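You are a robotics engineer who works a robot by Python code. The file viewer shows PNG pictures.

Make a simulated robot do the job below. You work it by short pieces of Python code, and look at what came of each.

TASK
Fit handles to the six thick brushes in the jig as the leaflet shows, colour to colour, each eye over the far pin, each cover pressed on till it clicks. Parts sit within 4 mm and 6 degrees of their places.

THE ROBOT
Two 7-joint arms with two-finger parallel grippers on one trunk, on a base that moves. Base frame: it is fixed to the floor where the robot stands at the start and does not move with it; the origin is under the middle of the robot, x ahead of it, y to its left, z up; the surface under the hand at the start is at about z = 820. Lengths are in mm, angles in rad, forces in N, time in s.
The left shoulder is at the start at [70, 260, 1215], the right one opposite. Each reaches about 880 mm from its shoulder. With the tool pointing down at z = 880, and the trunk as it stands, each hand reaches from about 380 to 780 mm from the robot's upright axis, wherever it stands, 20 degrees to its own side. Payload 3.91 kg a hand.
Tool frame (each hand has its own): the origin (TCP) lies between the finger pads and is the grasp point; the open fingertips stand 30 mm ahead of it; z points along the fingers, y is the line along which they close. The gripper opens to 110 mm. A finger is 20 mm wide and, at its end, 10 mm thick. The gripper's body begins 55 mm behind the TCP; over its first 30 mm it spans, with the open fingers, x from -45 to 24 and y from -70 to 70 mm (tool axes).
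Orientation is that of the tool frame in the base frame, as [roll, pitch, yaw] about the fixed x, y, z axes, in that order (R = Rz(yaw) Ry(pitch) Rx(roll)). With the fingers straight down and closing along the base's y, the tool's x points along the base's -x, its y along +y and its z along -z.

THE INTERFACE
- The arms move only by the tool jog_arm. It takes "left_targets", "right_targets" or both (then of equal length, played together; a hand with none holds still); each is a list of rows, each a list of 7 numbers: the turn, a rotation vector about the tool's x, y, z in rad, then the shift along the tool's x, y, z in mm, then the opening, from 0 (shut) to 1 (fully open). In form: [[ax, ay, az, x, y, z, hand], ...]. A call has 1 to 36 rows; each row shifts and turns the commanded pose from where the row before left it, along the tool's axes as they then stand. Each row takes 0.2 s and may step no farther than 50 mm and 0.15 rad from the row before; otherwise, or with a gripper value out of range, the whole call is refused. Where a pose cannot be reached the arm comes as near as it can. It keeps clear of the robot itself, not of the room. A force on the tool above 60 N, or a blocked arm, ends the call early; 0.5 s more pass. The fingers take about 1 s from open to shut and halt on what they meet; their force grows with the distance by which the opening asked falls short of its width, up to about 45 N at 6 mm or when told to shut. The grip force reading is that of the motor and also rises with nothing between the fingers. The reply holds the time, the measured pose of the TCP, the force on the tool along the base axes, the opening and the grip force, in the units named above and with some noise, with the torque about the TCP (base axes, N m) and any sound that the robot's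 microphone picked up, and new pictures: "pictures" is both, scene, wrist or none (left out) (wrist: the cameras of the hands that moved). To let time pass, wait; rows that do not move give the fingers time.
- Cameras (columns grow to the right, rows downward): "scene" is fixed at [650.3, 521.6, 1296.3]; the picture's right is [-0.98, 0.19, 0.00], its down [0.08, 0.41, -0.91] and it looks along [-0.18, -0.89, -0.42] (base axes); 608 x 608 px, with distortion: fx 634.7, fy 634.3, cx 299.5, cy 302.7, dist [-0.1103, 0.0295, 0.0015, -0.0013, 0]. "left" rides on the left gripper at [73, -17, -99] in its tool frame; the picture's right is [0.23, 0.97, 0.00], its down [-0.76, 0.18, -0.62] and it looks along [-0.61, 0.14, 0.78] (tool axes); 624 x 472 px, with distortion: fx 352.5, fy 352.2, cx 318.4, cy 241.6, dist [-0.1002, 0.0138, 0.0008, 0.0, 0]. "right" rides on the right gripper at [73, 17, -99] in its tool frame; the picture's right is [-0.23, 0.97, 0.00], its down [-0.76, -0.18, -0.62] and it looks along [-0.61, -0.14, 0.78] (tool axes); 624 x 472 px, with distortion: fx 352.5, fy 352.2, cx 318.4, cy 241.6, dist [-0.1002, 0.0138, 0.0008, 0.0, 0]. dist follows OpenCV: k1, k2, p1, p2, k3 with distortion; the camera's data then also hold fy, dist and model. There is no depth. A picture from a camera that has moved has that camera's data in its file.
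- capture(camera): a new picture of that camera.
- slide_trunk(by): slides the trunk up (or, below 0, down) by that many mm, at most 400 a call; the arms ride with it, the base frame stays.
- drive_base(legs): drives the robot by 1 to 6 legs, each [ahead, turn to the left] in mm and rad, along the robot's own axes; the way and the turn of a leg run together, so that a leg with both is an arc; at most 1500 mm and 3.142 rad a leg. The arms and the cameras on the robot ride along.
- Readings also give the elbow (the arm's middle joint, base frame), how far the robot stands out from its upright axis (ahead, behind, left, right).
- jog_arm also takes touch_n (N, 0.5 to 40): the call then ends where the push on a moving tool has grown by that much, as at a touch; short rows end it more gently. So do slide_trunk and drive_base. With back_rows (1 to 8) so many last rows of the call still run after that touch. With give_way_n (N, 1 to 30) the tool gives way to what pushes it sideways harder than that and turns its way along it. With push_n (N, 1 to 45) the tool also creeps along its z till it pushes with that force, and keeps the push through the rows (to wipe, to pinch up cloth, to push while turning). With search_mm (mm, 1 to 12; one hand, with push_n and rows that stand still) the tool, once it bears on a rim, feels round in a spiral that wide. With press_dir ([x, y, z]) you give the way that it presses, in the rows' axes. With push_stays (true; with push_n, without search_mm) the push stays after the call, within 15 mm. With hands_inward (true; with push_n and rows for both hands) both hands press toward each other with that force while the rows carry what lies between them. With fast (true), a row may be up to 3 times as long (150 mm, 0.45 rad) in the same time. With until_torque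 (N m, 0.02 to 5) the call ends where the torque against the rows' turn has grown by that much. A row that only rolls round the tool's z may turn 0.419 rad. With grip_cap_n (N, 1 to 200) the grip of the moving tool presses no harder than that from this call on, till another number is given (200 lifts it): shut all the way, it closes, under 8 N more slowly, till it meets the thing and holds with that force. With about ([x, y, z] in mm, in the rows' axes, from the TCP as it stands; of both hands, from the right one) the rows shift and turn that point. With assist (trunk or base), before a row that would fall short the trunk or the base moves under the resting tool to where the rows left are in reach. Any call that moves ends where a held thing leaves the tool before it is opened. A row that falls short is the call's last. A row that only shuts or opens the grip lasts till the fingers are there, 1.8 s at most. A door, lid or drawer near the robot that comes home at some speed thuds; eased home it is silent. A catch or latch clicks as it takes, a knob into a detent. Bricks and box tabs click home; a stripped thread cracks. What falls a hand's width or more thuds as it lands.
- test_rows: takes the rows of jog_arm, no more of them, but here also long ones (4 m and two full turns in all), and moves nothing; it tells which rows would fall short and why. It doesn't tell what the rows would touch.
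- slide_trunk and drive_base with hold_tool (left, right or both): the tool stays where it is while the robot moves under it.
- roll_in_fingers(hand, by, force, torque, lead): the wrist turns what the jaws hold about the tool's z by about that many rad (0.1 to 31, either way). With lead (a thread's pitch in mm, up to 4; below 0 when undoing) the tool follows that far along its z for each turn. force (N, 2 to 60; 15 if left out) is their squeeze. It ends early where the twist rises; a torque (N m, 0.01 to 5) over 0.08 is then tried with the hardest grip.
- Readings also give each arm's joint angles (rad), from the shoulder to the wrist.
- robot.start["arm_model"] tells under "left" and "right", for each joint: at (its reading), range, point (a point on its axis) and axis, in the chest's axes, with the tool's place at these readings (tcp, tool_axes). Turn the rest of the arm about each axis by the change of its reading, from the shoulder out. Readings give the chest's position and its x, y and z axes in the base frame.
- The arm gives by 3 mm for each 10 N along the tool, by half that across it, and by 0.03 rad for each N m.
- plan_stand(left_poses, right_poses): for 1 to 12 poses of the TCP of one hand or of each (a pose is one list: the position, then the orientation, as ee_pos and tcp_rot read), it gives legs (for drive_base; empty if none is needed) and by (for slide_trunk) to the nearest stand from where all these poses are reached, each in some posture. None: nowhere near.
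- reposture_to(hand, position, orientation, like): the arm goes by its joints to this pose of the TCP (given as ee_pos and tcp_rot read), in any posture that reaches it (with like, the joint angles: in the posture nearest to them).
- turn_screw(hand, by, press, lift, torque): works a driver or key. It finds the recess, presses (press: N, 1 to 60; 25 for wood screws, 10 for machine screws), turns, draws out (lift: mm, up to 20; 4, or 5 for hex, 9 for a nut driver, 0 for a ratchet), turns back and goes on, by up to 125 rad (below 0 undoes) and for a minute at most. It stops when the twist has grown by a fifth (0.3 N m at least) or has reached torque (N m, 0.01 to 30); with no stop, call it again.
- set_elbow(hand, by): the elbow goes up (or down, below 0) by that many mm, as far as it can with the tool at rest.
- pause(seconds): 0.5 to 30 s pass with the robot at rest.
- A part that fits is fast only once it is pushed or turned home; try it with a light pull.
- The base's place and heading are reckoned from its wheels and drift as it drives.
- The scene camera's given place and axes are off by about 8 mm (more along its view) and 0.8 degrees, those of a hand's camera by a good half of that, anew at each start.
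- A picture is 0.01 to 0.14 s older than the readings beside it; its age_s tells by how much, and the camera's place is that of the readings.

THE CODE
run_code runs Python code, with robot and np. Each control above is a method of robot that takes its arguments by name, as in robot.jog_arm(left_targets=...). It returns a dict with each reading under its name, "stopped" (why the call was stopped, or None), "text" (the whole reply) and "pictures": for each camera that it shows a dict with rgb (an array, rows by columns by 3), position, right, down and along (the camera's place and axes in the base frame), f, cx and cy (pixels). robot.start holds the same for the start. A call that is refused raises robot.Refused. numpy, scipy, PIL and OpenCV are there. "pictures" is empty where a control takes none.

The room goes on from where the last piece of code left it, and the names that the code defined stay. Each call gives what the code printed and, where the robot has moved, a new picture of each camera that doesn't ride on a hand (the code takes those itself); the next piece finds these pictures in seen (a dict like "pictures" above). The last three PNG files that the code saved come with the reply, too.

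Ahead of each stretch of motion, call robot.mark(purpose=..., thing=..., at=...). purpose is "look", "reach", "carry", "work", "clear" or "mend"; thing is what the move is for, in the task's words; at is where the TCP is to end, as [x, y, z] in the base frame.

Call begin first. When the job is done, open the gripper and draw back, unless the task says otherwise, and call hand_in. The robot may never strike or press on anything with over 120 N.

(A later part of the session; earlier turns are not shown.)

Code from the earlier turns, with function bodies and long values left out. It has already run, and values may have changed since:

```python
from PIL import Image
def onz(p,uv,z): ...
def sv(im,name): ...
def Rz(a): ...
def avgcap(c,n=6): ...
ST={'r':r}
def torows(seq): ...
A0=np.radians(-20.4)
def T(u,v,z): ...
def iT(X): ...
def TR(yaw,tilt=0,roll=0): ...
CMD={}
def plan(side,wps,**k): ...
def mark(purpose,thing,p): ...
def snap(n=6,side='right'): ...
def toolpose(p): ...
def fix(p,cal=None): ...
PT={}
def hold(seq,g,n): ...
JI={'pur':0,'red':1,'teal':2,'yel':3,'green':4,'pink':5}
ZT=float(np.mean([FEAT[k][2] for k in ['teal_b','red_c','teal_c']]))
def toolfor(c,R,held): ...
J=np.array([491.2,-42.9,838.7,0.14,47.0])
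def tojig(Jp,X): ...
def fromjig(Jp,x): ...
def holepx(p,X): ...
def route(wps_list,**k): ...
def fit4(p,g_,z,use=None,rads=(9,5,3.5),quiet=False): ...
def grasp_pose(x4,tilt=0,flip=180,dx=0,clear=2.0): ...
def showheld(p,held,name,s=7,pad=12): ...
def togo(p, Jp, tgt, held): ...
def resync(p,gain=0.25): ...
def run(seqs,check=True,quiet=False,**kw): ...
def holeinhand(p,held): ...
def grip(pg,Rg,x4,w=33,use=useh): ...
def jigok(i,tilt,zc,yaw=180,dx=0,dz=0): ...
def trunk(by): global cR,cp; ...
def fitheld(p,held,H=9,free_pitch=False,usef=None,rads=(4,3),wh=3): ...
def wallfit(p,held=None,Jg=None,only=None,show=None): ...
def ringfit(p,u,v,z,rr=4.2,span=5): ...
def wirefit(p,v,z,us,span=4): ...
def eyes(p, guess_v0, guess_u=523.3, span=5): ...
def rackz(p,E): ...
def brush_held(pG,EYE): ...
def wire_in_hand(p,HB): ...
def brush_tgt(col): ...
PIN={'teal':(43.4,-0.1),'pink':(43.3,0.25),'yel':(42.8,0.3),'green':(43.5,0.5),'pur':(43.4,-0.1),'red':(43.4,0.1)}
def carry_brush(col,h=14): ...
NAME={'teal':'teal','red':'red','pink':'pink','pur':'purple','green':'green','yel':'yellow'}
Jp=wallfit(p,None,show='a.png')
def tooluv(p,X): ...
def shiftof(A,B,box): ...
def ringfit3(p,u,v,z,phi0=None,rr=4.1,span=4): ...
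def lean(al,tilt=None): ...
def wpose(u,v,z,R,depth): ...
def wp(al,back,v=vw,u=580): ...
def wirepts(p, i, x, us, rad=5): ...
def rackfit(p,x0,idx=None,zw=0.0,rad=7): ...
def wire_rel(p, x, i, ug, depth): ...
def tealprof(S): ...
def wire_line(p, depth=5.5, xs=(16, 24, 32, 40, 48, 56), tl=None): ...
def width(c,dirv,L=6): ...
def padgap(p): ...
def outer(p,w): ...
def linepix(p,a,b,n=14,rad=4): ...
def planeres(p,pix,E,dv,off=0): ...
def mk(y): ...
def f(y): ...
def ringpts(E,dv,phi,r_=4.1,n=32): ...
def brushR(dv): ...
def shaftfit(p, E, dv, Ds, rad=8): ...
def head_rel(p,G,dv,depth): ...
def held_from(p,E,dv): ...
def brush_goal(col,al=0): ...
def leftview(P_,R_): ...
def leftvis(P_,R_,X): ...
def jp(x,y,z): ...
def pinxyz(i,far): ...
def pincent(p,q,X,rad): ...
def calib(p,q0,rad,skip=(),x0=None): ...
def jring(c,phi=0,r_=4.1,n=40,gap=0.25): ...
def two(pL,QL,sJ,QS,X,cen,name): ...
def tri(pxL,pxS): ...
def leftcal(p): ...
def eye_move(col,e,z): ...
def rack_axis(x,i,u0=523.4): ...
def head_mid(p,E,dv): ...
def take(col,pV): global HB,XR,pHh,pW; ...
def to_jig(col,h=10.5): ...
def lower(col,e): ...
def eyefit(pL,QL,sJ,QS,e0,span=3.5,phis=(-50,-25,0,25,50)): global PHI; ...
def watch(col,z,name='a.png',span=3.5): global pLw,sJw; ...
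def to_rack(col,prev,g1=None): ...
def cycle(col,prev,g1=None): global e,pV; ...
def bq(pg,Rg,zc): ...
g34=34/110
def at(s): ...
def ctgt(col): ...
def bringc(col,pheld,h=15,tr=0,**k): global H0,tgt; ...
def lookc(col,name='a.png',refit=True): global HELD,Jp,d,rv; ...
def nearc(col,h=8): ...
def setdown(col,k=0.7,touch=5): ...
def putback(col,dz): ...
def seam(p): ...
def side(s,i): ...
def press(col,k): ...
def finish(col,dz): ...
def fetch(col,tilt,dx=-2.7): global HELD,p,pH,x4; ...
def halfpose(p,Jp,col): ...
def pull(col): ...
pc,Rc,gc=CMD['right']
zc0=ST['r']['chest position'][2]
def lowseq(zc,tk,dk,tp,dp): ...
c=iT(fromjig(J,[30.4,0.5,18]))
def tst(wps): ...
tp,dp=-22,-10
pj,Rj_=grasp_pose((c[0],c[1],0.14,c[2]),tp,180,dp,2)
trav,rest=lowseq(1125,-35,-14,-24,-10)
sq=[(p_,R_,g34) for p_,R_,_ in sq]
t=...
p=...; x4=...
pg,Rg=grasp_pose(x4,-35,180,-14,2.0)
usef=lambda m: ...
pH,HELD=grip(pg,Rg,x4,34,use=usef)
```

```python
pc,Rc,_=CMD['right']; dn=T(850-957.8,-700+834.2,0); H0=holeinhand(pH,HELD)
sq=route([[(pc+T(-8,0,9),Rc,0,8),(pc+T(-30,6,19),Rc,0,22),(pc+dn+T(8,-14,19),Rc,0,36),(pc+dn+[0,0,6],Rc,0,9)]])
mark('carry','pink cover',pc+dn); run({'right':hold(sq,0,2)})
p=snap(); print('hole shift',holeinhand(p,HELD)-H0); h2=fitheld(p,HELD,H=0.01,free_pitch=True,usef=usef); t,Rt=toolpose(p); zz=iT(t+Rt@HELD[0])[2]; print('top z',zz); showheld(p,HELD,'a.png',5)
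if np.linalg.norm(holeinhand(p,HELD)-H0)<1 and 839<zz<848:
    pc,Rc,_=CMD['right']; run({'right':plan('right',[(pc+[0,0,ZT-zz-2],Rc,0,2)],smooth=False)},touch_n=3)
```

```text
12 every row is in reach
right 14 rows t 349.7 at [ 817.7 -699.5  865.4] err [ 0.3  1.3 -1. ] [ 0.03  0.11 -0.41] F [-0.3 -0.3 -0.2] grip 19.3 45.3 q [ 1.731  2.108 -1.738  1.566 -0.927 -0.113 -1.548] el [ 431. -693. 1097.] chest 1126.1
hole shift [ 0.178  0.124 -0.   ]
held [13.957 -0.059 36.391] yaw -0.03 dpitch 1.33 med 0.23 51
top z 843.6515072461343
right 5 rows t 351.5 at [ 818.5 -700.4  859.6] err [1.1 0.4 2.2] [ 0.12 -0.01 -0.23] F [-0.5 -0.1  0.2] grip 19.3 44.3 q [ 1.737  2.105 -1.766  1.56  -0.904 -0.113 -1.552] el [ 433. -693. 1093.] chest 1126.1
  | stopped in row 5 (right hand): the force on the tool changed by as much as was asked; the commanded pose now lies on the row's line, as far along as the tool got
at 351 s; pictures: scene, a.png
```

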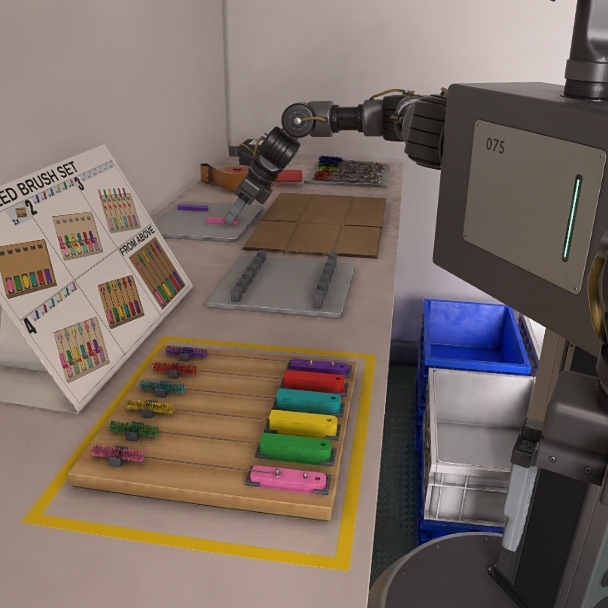

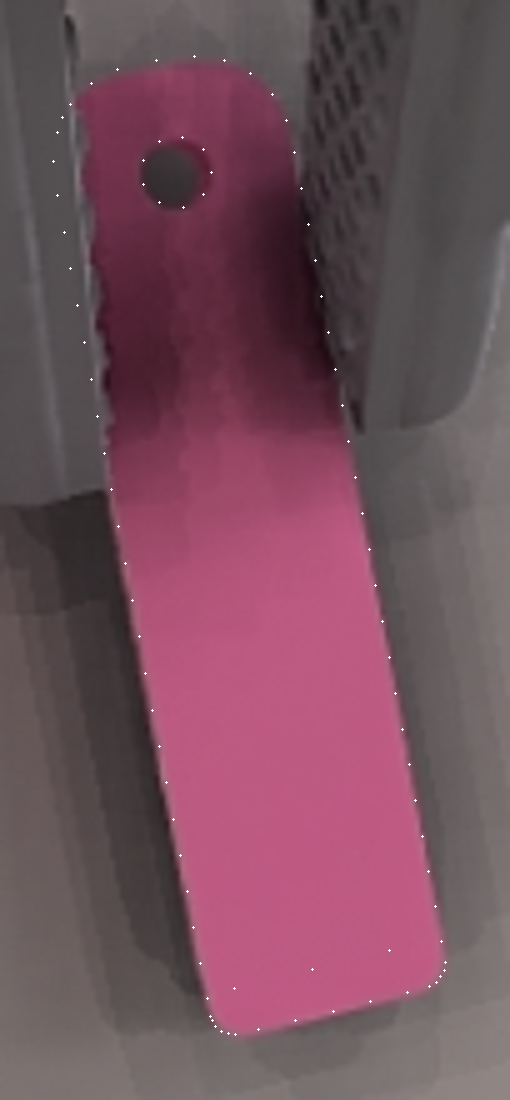

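```python
pc,Rc,_=CMD['right']; mark('clear','pink cover',pc+[0,0,22]); run({'right':[(pc,Rc,0),(pc,Rc,g34)]},quiet=True)
p=snap(); t,Rt=toolpose(p); c=iT(t+Rt@HELD[0]); xk=fit4(p,(c[0],c[1],-0.7),ZT); PT['pink_c']=xk[:3].copy(); resync(p,0.0); pc,Rc,_=CMD['right']
pg,Rg=grasp_pose((956.5,-790.5,-0.73,ZT),-24,180,-10,2); ph=pg+T(-4,3,22)
wps=[(pc+[0,0,24],Rc,g34,12),(ph+T(-20,18,4),Rg,g34,36),(ph,Rg,g34,16)]
print(tst(wps+[(pg+T(3,-3,-2),Rg,g34)])[:200])
sq=route([wps])
mark('reach','purple cover',pg); run({'right':hold(sq,g34,2)})
p=snap(); x4=fit4(p,PT['pur_c'],ZT); Image.fromarray(p['rgb']).resize((1248,944),Image.BICUBIC).save('b.png')
assert np.hypot(*(x4[:2]-PT['pur_c'][:2]))<6 and abs(x4[3]-ZT)<2.5
resync(p,0.0); pg,Rg=grasp_pose(x4,-24,180,-10,2.0); pH,HELD=grip(pg,Rg,x4,34,use=lambda m:(m[:,0]>7)|(m[:,1]>5)&(m[:,0]<-30)|(m[:,0]<-35)&(m[:,1]>-1))
```

```text
fit4 [ 852.379 -700.564   -0.903  836.935] n 85 med 0.17
every row is in reach
9 every row is in reach
right 11 rows t 356.2 at [ 927.2 -787.3  885.1] err [-3.1 -0.1  2. ] [-0.08 -0.06 -0.34] F [-1.   0.5  0.4] grip 34.1 0.1 q [-0.482  1.747 -0.562  0.621 -0.293  0.805 -1.098] el [ 621. -600. 1158.] chest 1125.6
fit4 [ 957.747 -792.334   -0.813  835.963] n 85 med 0.09
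right 7 rows t 358.4 at [ 934.  -790.3  860.9] err [-1.6  1.7  0.5] [ 0.03 -0.18 -0.2 ] F [0.2 0.2 2.7] grip 19.3 44.9 q [-1.021  1.716 -0.211  0.496 -0.035  0.864 -0.874] el [ 632. -593. 1126.] chest 1126.2
fit4 [ 957.911 -790.838   -1.506  836.334] n 48 med 0.22
in hand [10.785 -0.269 31.192] x-axis [0.913 0.007 0.408] z [ 0.408  0.001 -0.913]
hole [-30.766  -0.056   0.   ]
at 358 s; pictures: scene, b.png, a.png
```

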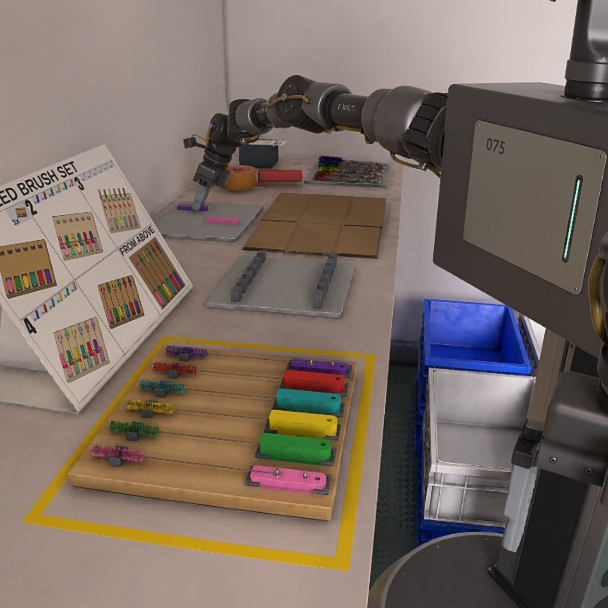

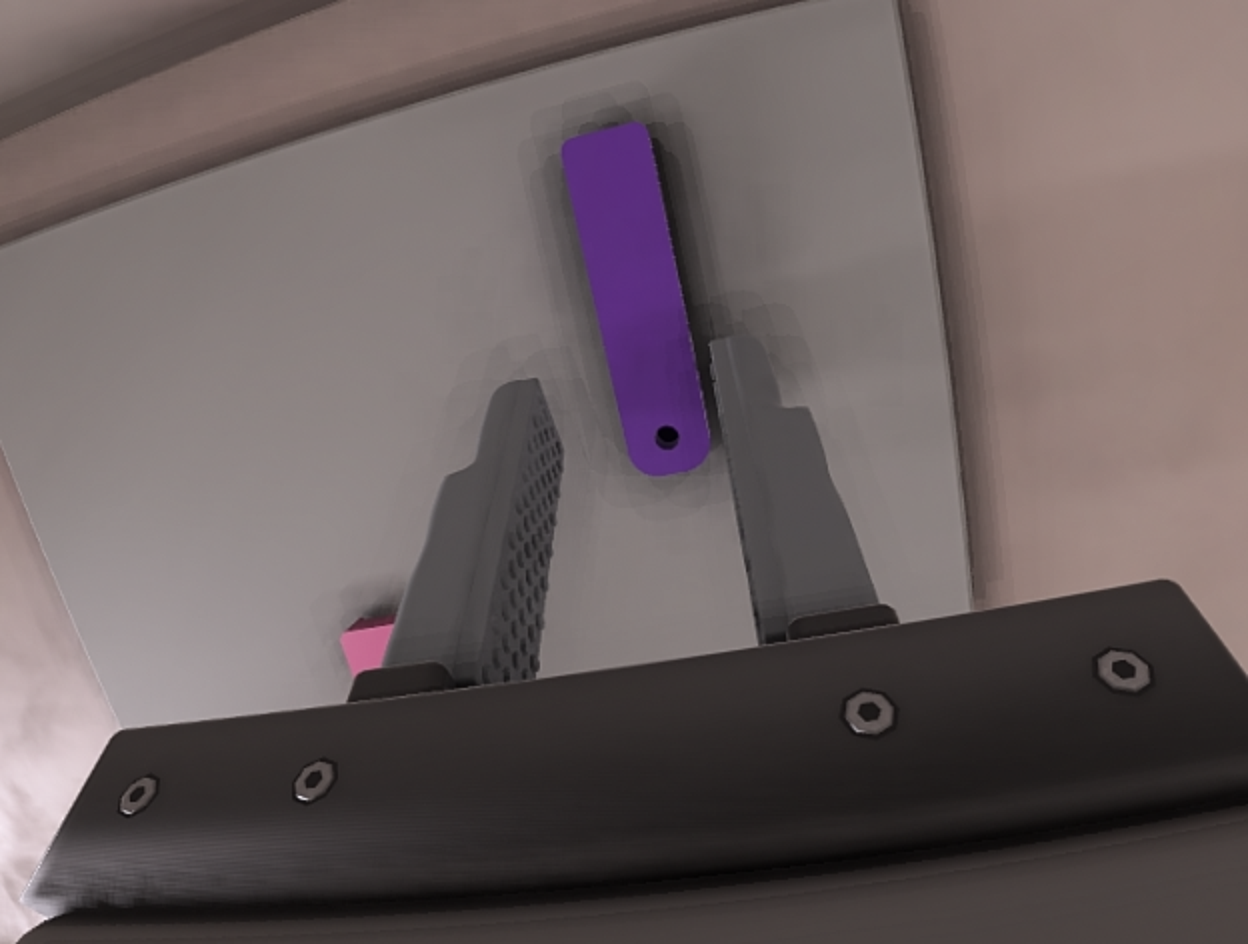

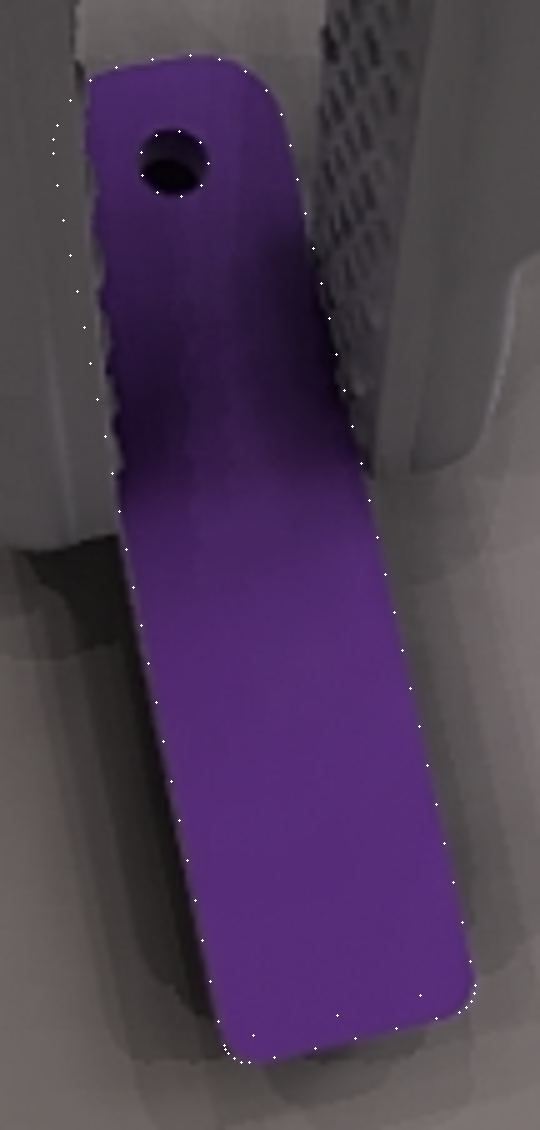

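```python
H0=holeinhand(pH,HELD); resync(pH,0.0); PIN['pur']=(42.8,0.5); tgt=ctgt('pur')
pt,Rt_=toolfor(fromjig(J,[tgt[0],tgt[1],tgt[3]]),Rz(A0+np.radians(J[3])),HELD); pc,Rc,_=CMD['right']; zc1=ST['r']['chest position'][2]; print(iT(pt))
def back_opts(zc2):
    o=np.array([0,0,zc2-zc1]); O={}
    O['a']=[(T(850,-660,960),TR(180,-10),0),(T(735,-300,920),TR(180,0),0),(pt+T(50,-40,44),TR(180,-12),0)]
    O['b']=[(T(860,-700,930),TR(180,-10),0),(T(780,-560,915),TR(180,0),0),(T(735,-300,915),TR(180,0),0),(pt+T(60,-20,44),TR(180,-12),0)]
    O['c']=[(T(860,-700,990),TR(180,-10),0),(T(800,-400,930),TR(180,-10),0),(T(720,-120,920),TR(180,-10),0),(pt+T(60,0,44),TR(180,-15),0)]
    O['d']=[(T(830,-710,990),TR(180,-30),0),(T(780,-560,950),TR(180,-10),0),(T(735,-300,915),TR(180,0),0),(pt+T(60,-20,44),TR(180,-12),0)]
    return O,o
for zc2 in (1250,):
    O,o=back_opts(zc2)
    for k,more in O.items():
        wps=[(p_-o,R_,0) for p_,R_,_ in more+[(pt+[0,0,16],Rt_,0),(pt+T(-4,3,-3),Rt_,0)]]
        sq=plan('right',wps); print(zc2,k,len(sq),robot.test_rows(right_targets=torows(sq))['text'][:220] if len(sq)<=37 else 'long')
```

```text
[499.025 -42.779 880.774]
1250 a 25 right hand would fall short: row 18, 19, 20, 21, 22, 23, 24 (row 18: joint 1, 2 at its end (1 is at the shoulder); short by 38.0 mm and 0.035 rad; another posture of the arm reaches the last pose; with assist the robot l
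1250 b 25 every row is in reach
1250 c 26 right hand would fall short: row 17, 18, 19, 20, 21, 22, 23, 24, 25 (row 17: joint 1, 2 at its end (1 is at the shoulder); short by 12.0 mm and 0.0 rad; another posture of the arm reaches the last pose; with assist the r
1250 d 25 right hand would fall short: row 17, 18, 19, 20, 21, 22, 23, 24 (row 17: joint 1, 2 at its end (1 is at the shoulder); short by 4.0 mm and 0.0 rad; another posture of the arm reaches the last pose; with assist the robot
at 358 s; pictures: scene
```

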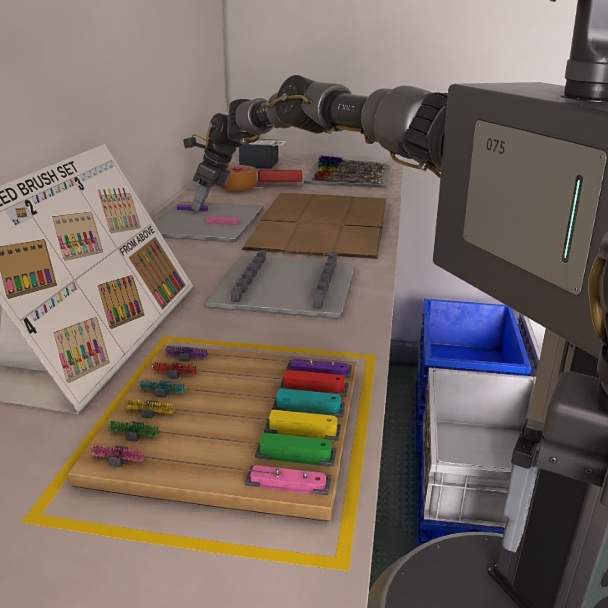

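```python
mark('carry','purple cover',pt+[0,0,17]); trunk(1250-zc1)
opts=[]
for dz_ in (8,4,0):
    opts.append([(T(860,-700,930+dz_/2),TR(180,-10),0),(T(780,-560,915+dz_),TR(180,-2),0),(T(735,-300,915+dz_),TR(180,-2),0),(pt+T(60,-20,44),TR(180,-12),0),(pt+[0,0,32],Rt_,0,25),(pt+[0,0,17],Rt_,0,9)])
sq=None
for wps in opts:
    s_=plan('right',wps); t=robot.test_rows(right_targets=torows(s_+[(pt+T(-4,3,-3),Rt_,0)]))['text']; print(len(s_),t[:150])
    if 'every' in t: sq=s_; break
if sq:
    run({'right':hold(sq,0,3)}); pJ=lookc('pur',refit=False)
    h2=fitheld(pJ,HELD,H=0.01,free_pitch=True,usef=lambda m:(m[:,0]>7)|(m[:,1]>5)&(m[:,0]<-30)|(m[:,0]<-35)&(m[:,1]>-1)); print(h2[0]-HELD[0]); sv(side(avgcap('scene',12),0),'c.png')
```

```text
trunk 1250.2 t 360.6 at [ 934.1 -790.4  981.9] F [-0.4 -0.3 -0.2] q [-1.051  1.712 -0.119  0.487 -0.127  0.864 -0.962] None
27 every row is in reach
right 29 rows t 367.5 at [501.5 -41.2 897.4] err [ 2.5  1.6 -0.4] [ 0.15 -0.2  -0.27] F [-0.3  0.8  0.2] grip 19.2 45.2 q [ 1.726 -0.349 -2.276  2.335 -1.337 -0.361  1.691] el [ 573.    2. 1285.] chest 1250.0
hole shift [0.032 0.003 0.   ]
walls [492.11  -42.911 838.478   0.221  -0.175] n 76 med 0.08
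to go [ -2.809  -2.262 -15.887] turn [-0.144  0.216  0.439]
held [10.811 -0.316 31.411] yaw 0.14 dpitch 1.03 med 0.16 48
[ 0.026 -0.047  0.22 ]
at 368 s; pictures: scene, a.png, b.png, c.png
```

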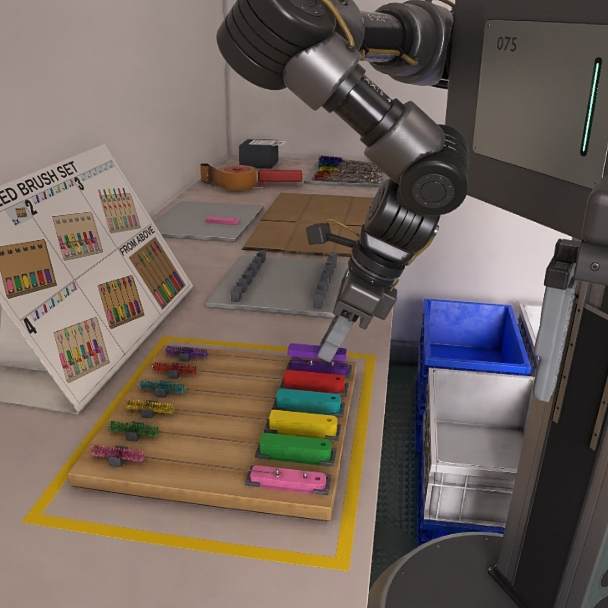

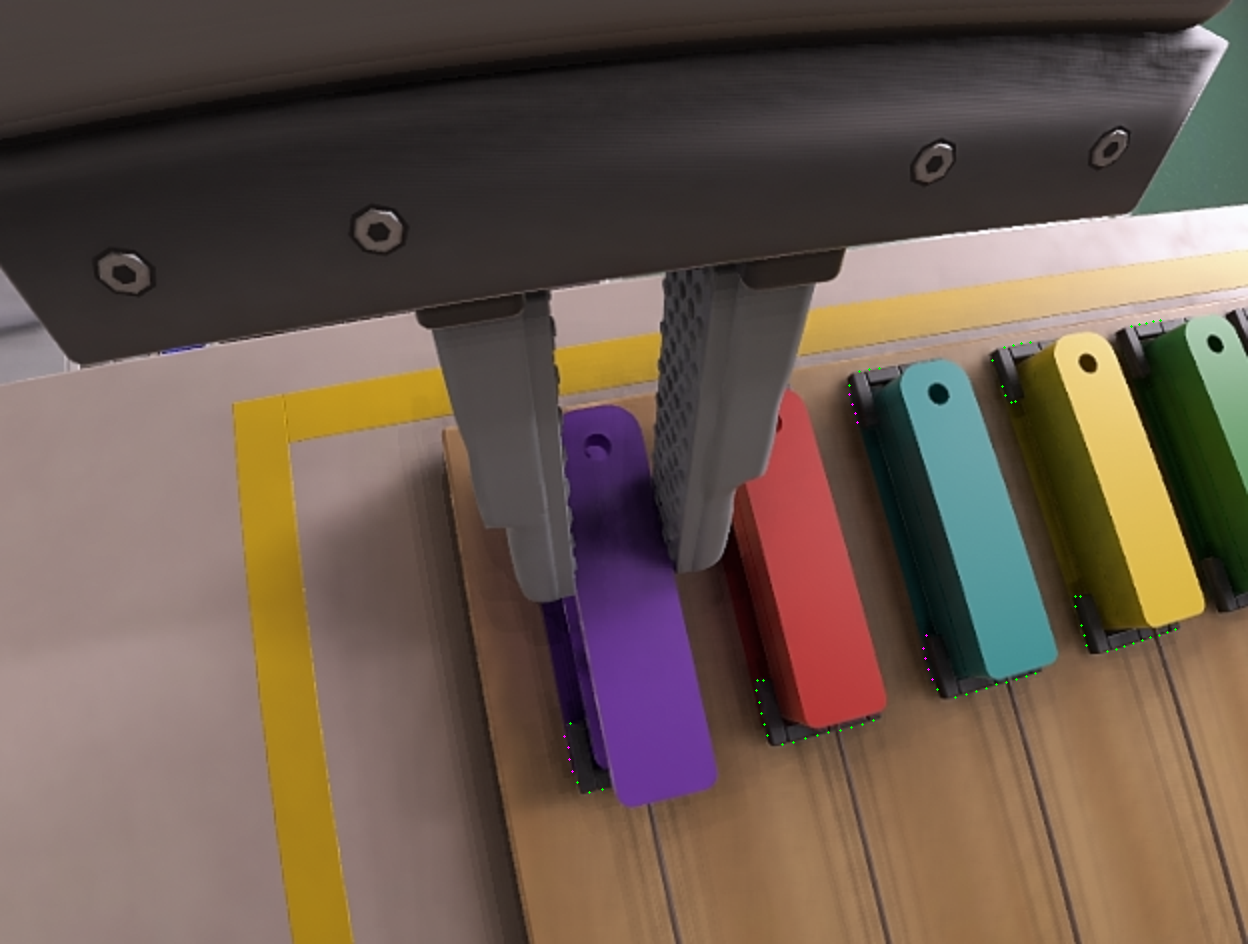

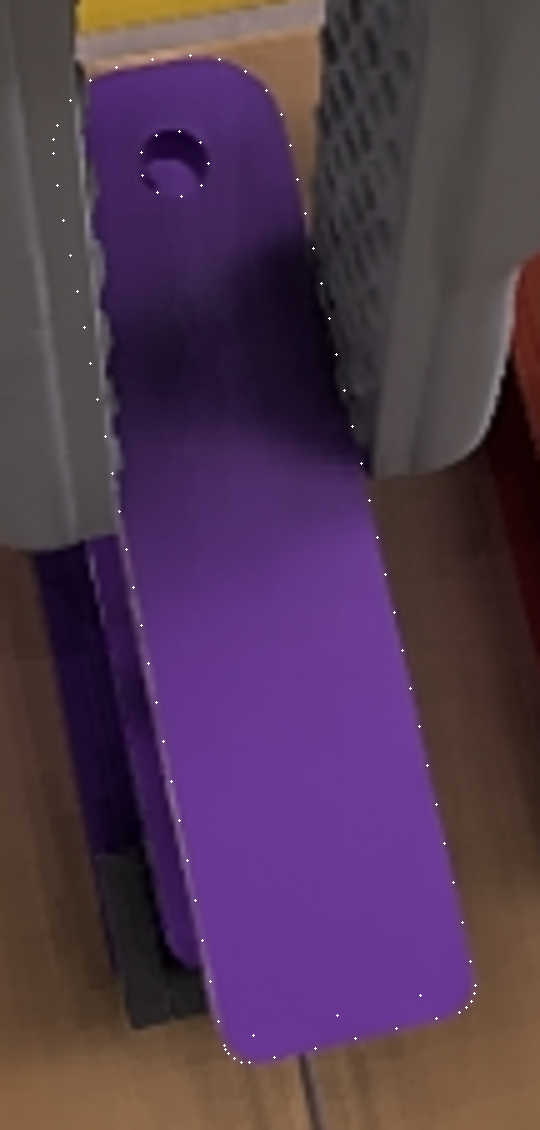

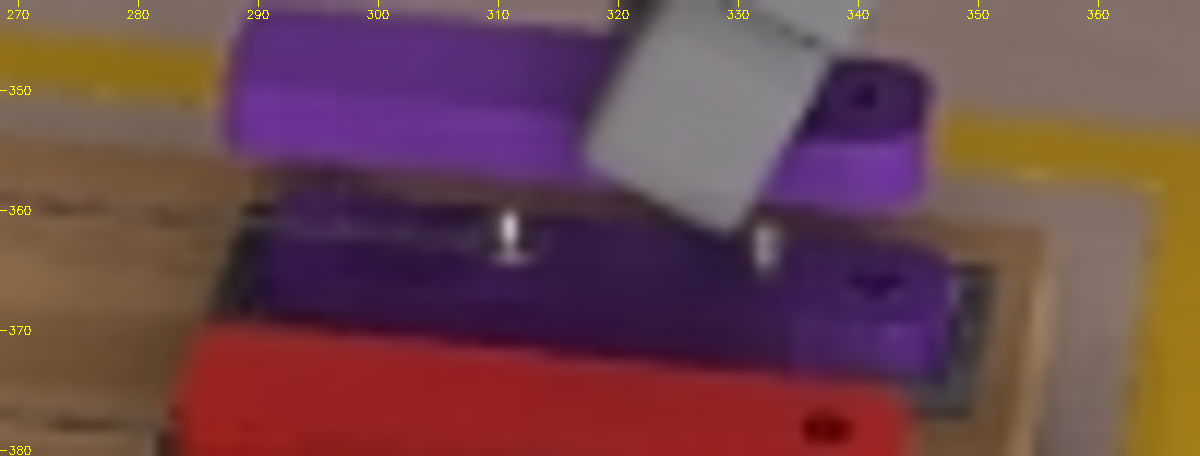

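```python
pJ=nearc('pur',8.3); sv(side(avgcap('scene',12),0),'c.png')
for c_ in ('red','teal'):
    i=JI[c_]; hp,_,_=holepx(pJ,fromjig(Jp,[0.3,47*i,18])); print(c_,(tojig(Jp,onz(fix(pJ),[hp],fromjig(Jp,[0,0,18])[2])[0])-[0,47*i,0]).round(2))
```

```text
right 6 rows t 368.8 at [499.6 -44.7 889.9] err [ 3.4  0.6 -0.3] [ 0.09 -0.26 -0.33] F [-0.4  0.1 -0.7] grip 19.2 45.3 q [ 1.703 -0.363 -2.293  2.335 -1.342 -0.38   1.705] el [ 566.    5. 1277.] chest 1249.8
hole shift [ 0.088 -0.027 -0.   ]
walls [493.478 -43.364 839.274   0.235  -0.167] n 64 med 0.08
to go [ 0.504  0.542 -9.291] turn [-0.146  0.213 -0.041]
red [ 0.23  0.48 18.  ]
teal [ 0.58 -0.48 18.  ]
at 369 s; pictures: scene, a.png, b.png, c.png
```

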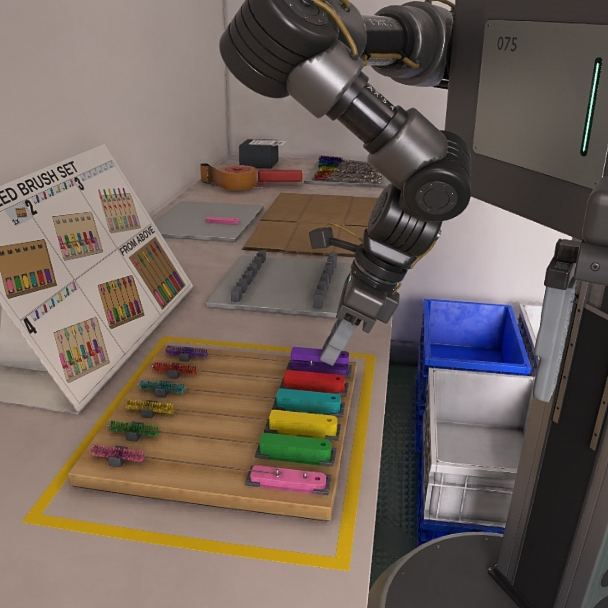

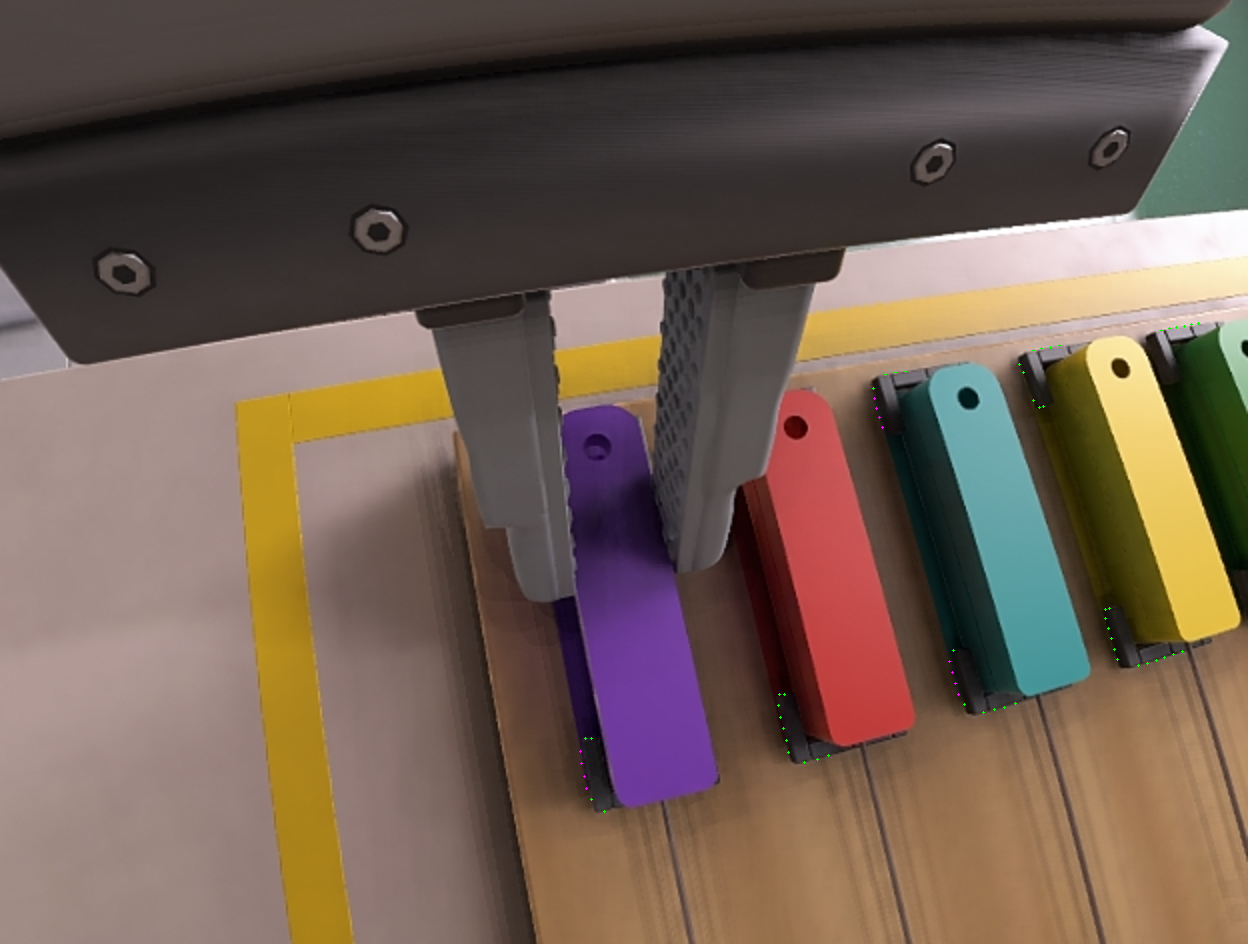

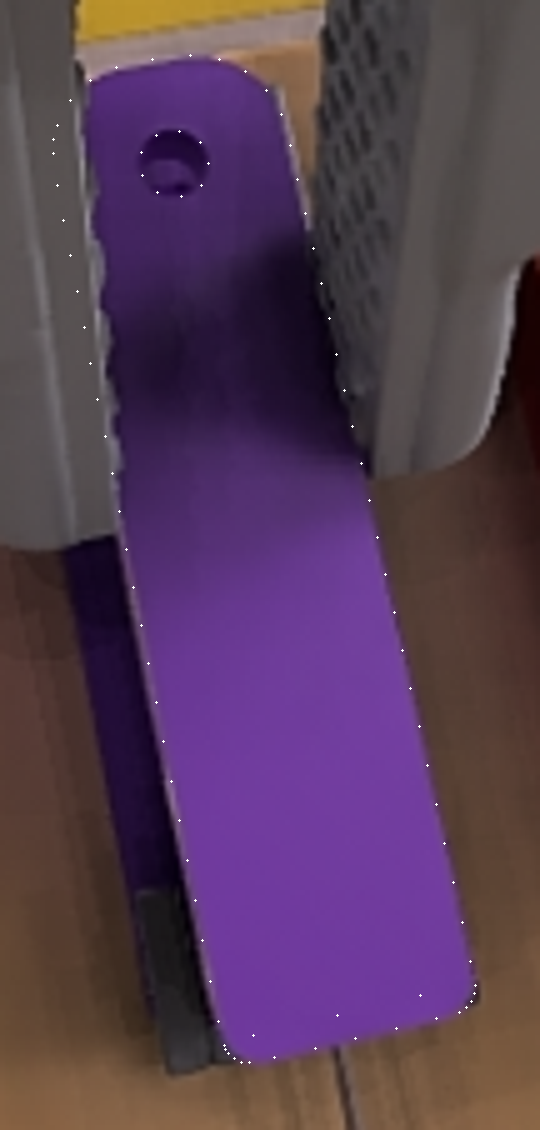

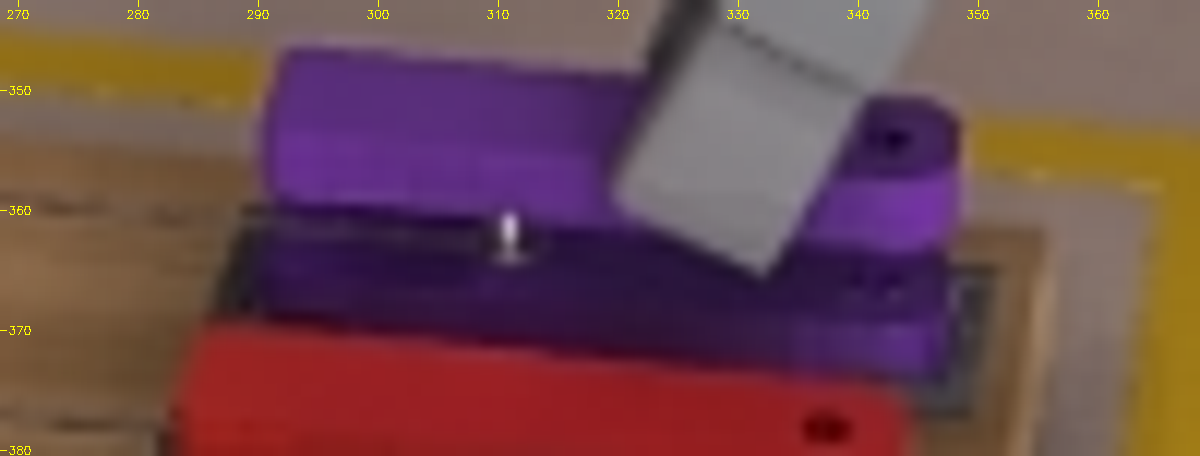

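```python
def pull(col):
    p0=snap(6); s0=avgcap('scene',12); togo(p0,wallfit(p0,HELD),tgt,HELD)
    up=2.3+0.3*float(np.clip(ST['r']['right_contact_force'][2],0,6))
    pc,Rc,_=CMD['right']; mark('work',NAME[col]+' cover',pc+[0,0,up])
    run({'right':hold(plan('right',[(pc+[0,0,up],Rc,0,1.6)],smooth=False),0,2)})
    p1=snap(6); s1=avgcap('scene',12); d_,_=togo(p1,wallfit(p1,HELD),tgt,HELD)
    sv(np.ascontiguousarray(np.vstack([np.hstack([seam(p0),seam(p1)]),side(s0,JI[col]),side(s1,JI[col])])),'a.png'); return -d_[2]
if press('pur',0.7): dz=pull('pur')
else: pJ=lookc('pur',refit=False); sv(side(avgcap('scene',12),0),'c.png')
```

```text
right 11 rows t 371.6 at [499.1 -42.9 879.6] err [2.5 1.9 0.7] [-0.02 -0.32 -0.38] F [-0.4  0.1  0.8] grip 19.2 45.2 q [ 1.677 -0.361 -2.314  2.309 -1.342 -0.4    1.688] el [ 568.    8. 1265.] chest 1249.7
  | heard: snap | stopped in row 11 (right hand): the force on the tool changed by as much as was asked; the commanded pose now lies on the row's line, as far along as the tool got
walls [492.571 -43.58  837.683   0.246  -0.112] n 60 med 0.09
to go [-0.53  -0.062  0.034] turn [-0.071  0.097 -0.05 ]
right 4 rows t 372.4 at [499.3 -43.9 881.9] err [ 0.3 -1.  -0.2] [-0.02 -0.26 -0.38] F [-0.4  0.6 -1. ] grip 19.2 44.9 q [ 1.682 -0.36  -2.311  2.316 -1.342 -0.396  1.691] el [ 571.    4. 1266.] chest 1249.8
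walls [491.668 -43.063 838.534   0.219  -0.165] n 61 med 0.07
to go [-0.441  0.445 -1.813] turn [-0.086  0.201 -0.043]
at 372 s; pictures: scene, a.png
```

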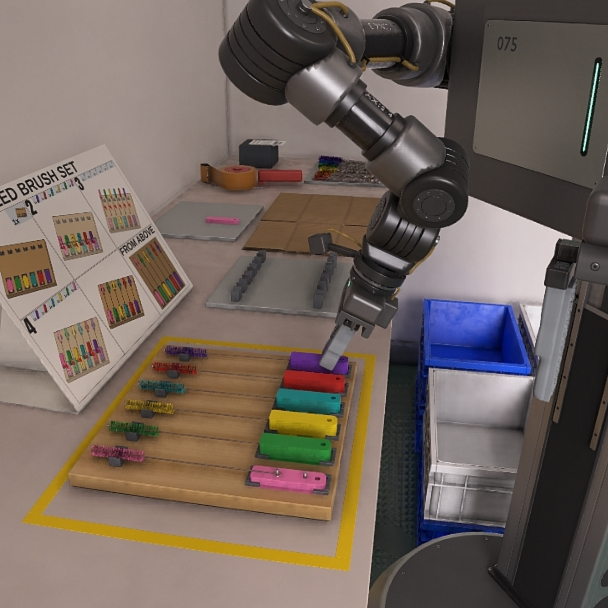

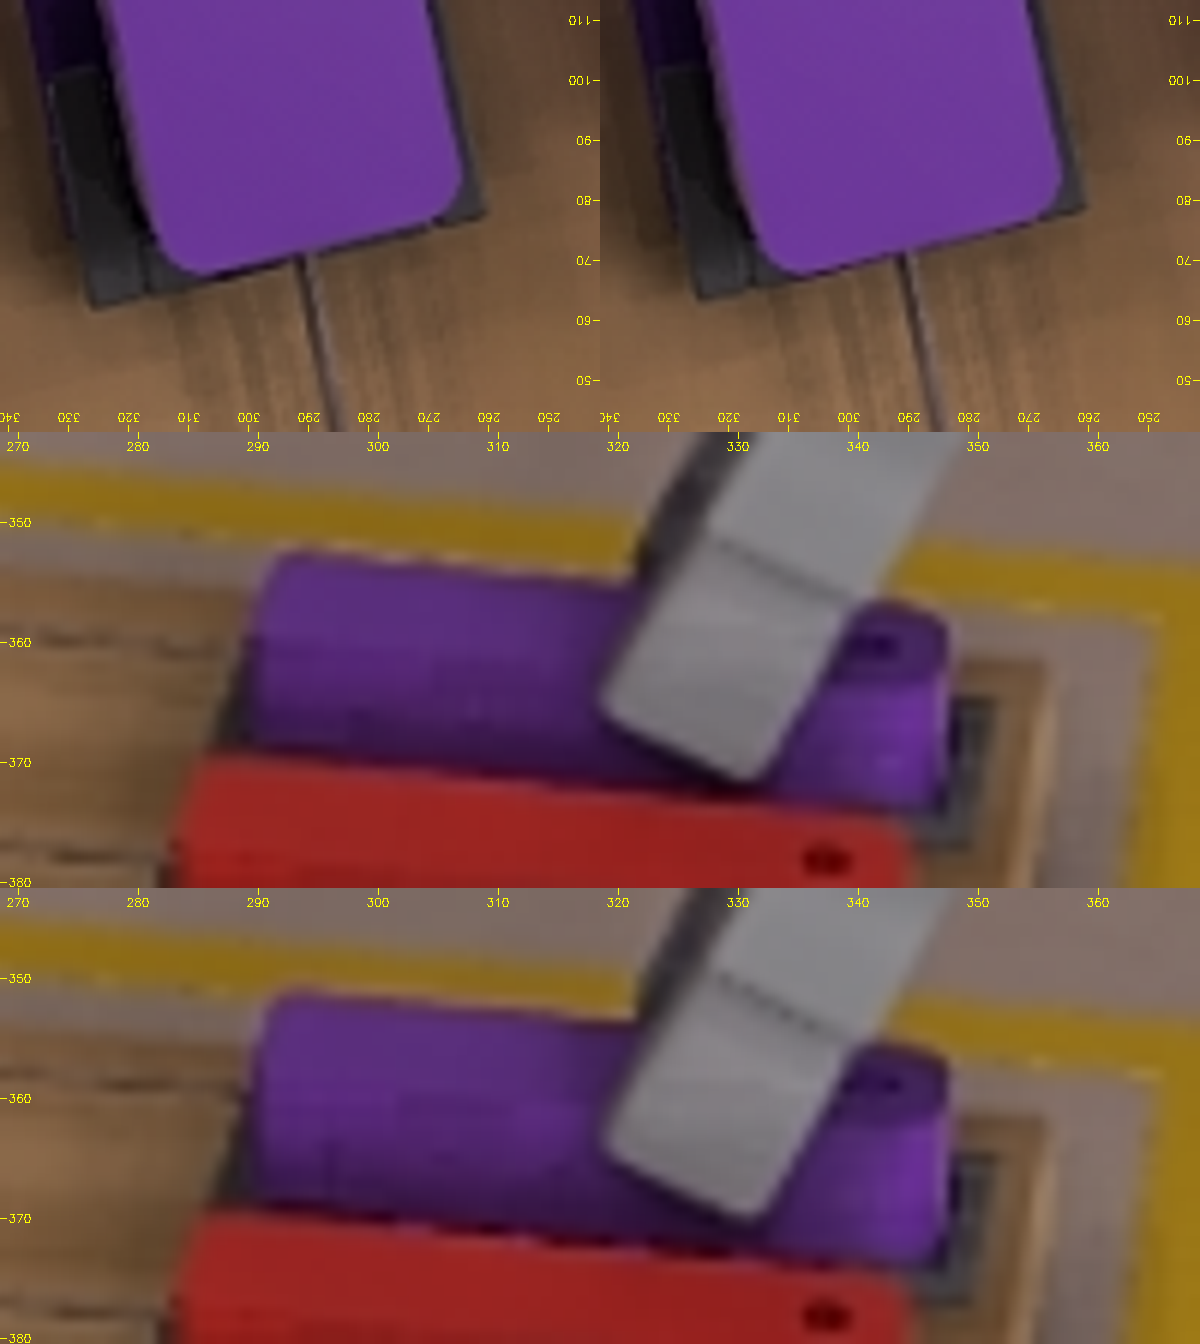

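```python
finish('pur',dz); print(jigok(5,0,1250,dz=9))
resync(snap(4),0.0)
if fetch('pink',0):
    pJ=bringc('pink',pH,16)
```

```text
right 3 rows t 373.6 at [500.4 -42.  880.8] err [1.4 0.9 1.3] [-0.02 -0.26 -0.38] F [-0.3  0.3  0.1] grip 19.2 44.8 q [ 1.677 -0.36  -2.314  2.309 -1.342 -0.4    1.688] el [ 569.    8. 1264.] chest 1249.8
  | stopped in row 3 (right hand): the force on the tool changed by as much as was asked; the commanded pose now lies on the row's line, as far along as the tool got
[23, 22]
{}
22 right hand would fall short: row 5, 6, 7, 8, 9, 10, 11, 12, 13, 14, 15, 16, 17, 18, 19, 20, 21 (row 5: joint 2, 4 at its end (1 is at the shoulder); s
23 right hand would fall short: row 5, 6, 7, 8, 9, 10, 11, 12, 13, 14, 15, 16, 17, 18, 19, 20 (row 5: joint 2, 4 at its end (1 is at the shoulder); short
23 right hand would fall short: row 5, 6, 7, 8, 9, 10, 11, 12, 13, 14, 15, 16, 17, 18, 19, 20 (row 5: joint 2, 4 at its end (1 is at the shoulder); short
23 right hand would fall short: row 5, 6, 7, 8, 9, 10, 11, 12, 13, 14, 15, 16, 17, 18, 19, 20 (row 5: joint 2, 4 at its end (1 is at the shoulder); short
22 right hand would fall short: row 5, 6, 7, 8, 9, 10, 11, 12, 13, 14, 15, 16, 17, 18, 19, 20, 21 (row 5: joint 2, 4 at its end (1 is at the shoulder); s
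23 right hand would fall short: row 5, 6, 7, 8, 9, 10, 12, 13, 14, 15, 16, 17, 18, 19 (row 5: joint 2, 4 at its end (1 is at the shoulder); short by 37.0
at 374 s; pictures: scene
```

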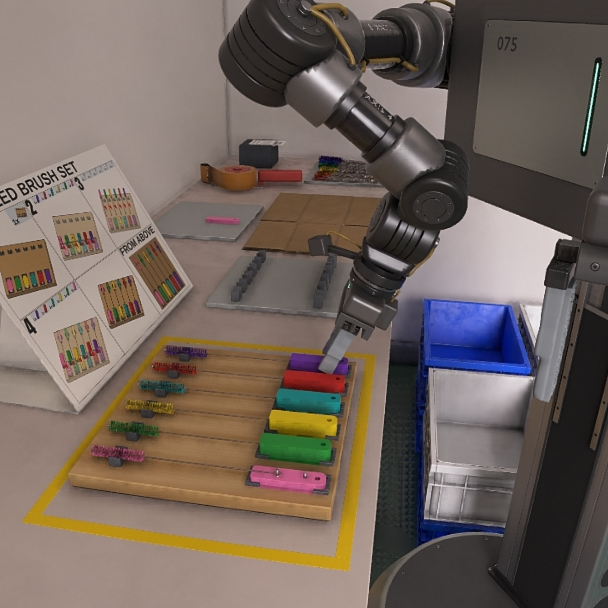

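```python
pc,Rc,_=CMD['right']; k='pink_c'; pg,Rg=grasp_pose((*PT[k],ZT),0,180,-2.7)
wps=[(pc+[0,0,28],Rc,g34,14),(T(565,-62,918),TR(180,-11),g34,34),(T(735,-300,920),TR(180,-1),g34),(pg+T(-18,50,58),Rg,g34),(pg+[0,0,32],Rg,g34,30)]
sq=route([wps])
if sq:
    mark('reach','pink cover',pg); run({'right':hold(sq,g34,2)})
    p=snap(); x4=fit4(p,PT[k],ZT); assert np.hypot(*(x4[:2]-PT[k][:2]))<5 and abs(x4[3]-ZT)<2.5
    resync(p,0.0); pg,Rg=grasp_pose(x4,0,180,-2.7,2.0); pH,HELD=grip(pg,Rg,x4,34)
    PIN['pink']=(43.3,0.1)
    if abs(ST['r']['right_grip_width']-19.1)<0.8: pJ=bringc('pink',pH,16)
```

```text
23 every row is in reach
right 25 rows t 379.4 at [ 844.8 -704.4  892.3] err [-4.9 -3.9  0.7] [ 0.25 -0.58 -0.07] F [0.4 0.8 0. ] grip 34.1 0.1 q [ 1.545  1.454 -2.22   0.71  -1.077  0.496 -1.562] el [ 639. -585. 1229.] chest 1251.5
fit4 [ 851.966 -700.248   -1.04   836.261] n 85 med 0.21
right 7 rows t 381.6 at [ 847.2 -699.9  860.8] err [-2.1  0.3  1.5] [ 0.09 -0.23  0.07] F [-0.2  0.6  0.1] grip 19.5 44.7 q [ 1.382  1.417 -2.22   0.723 -0.913  0.569 -1.433] el [ 646. -580. 1218.] chest 1251.5
fit4 [ 852.064 -700.569   -1.242  837.079] n 47 med 0.29
in hand [ 2.872 -0.26  23.547] x-axis [1.    0.002 0.004] z [ 0.004 -0.002 -1.   ]
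hole [-30.501   0.027   0.   ]
30 every row is in reach
right 33 rows t 388.3 at [521.9 194.7 896.4] err [3.3 2.8 0.2] [ 0.13 -0.08 -0.42] F [0.  0.8 0.7] grip 19.5 45.1 q [ 1.604 -0.253 -1.981  1.295 -1.175  0.133  0.609] el [ 599.  -14. 1247.] chest 1247.9
hole shift [0.16  0.001 0.   ]
held [ 2.234 -0.58  24.749] yaw -0.04 dpitch 0.0 med 0.24 45
  change [-0.64 -0.32  1.2 ] -0.15
walls [492.348 -42.178 839.22    0.244  -0.066] n 76 med 0.1
to go [ -4.696  -2.503 -15.831] turn [-0.175  0.149  0.519]
at 388 s; pictures: scene, a.png, b.png
```

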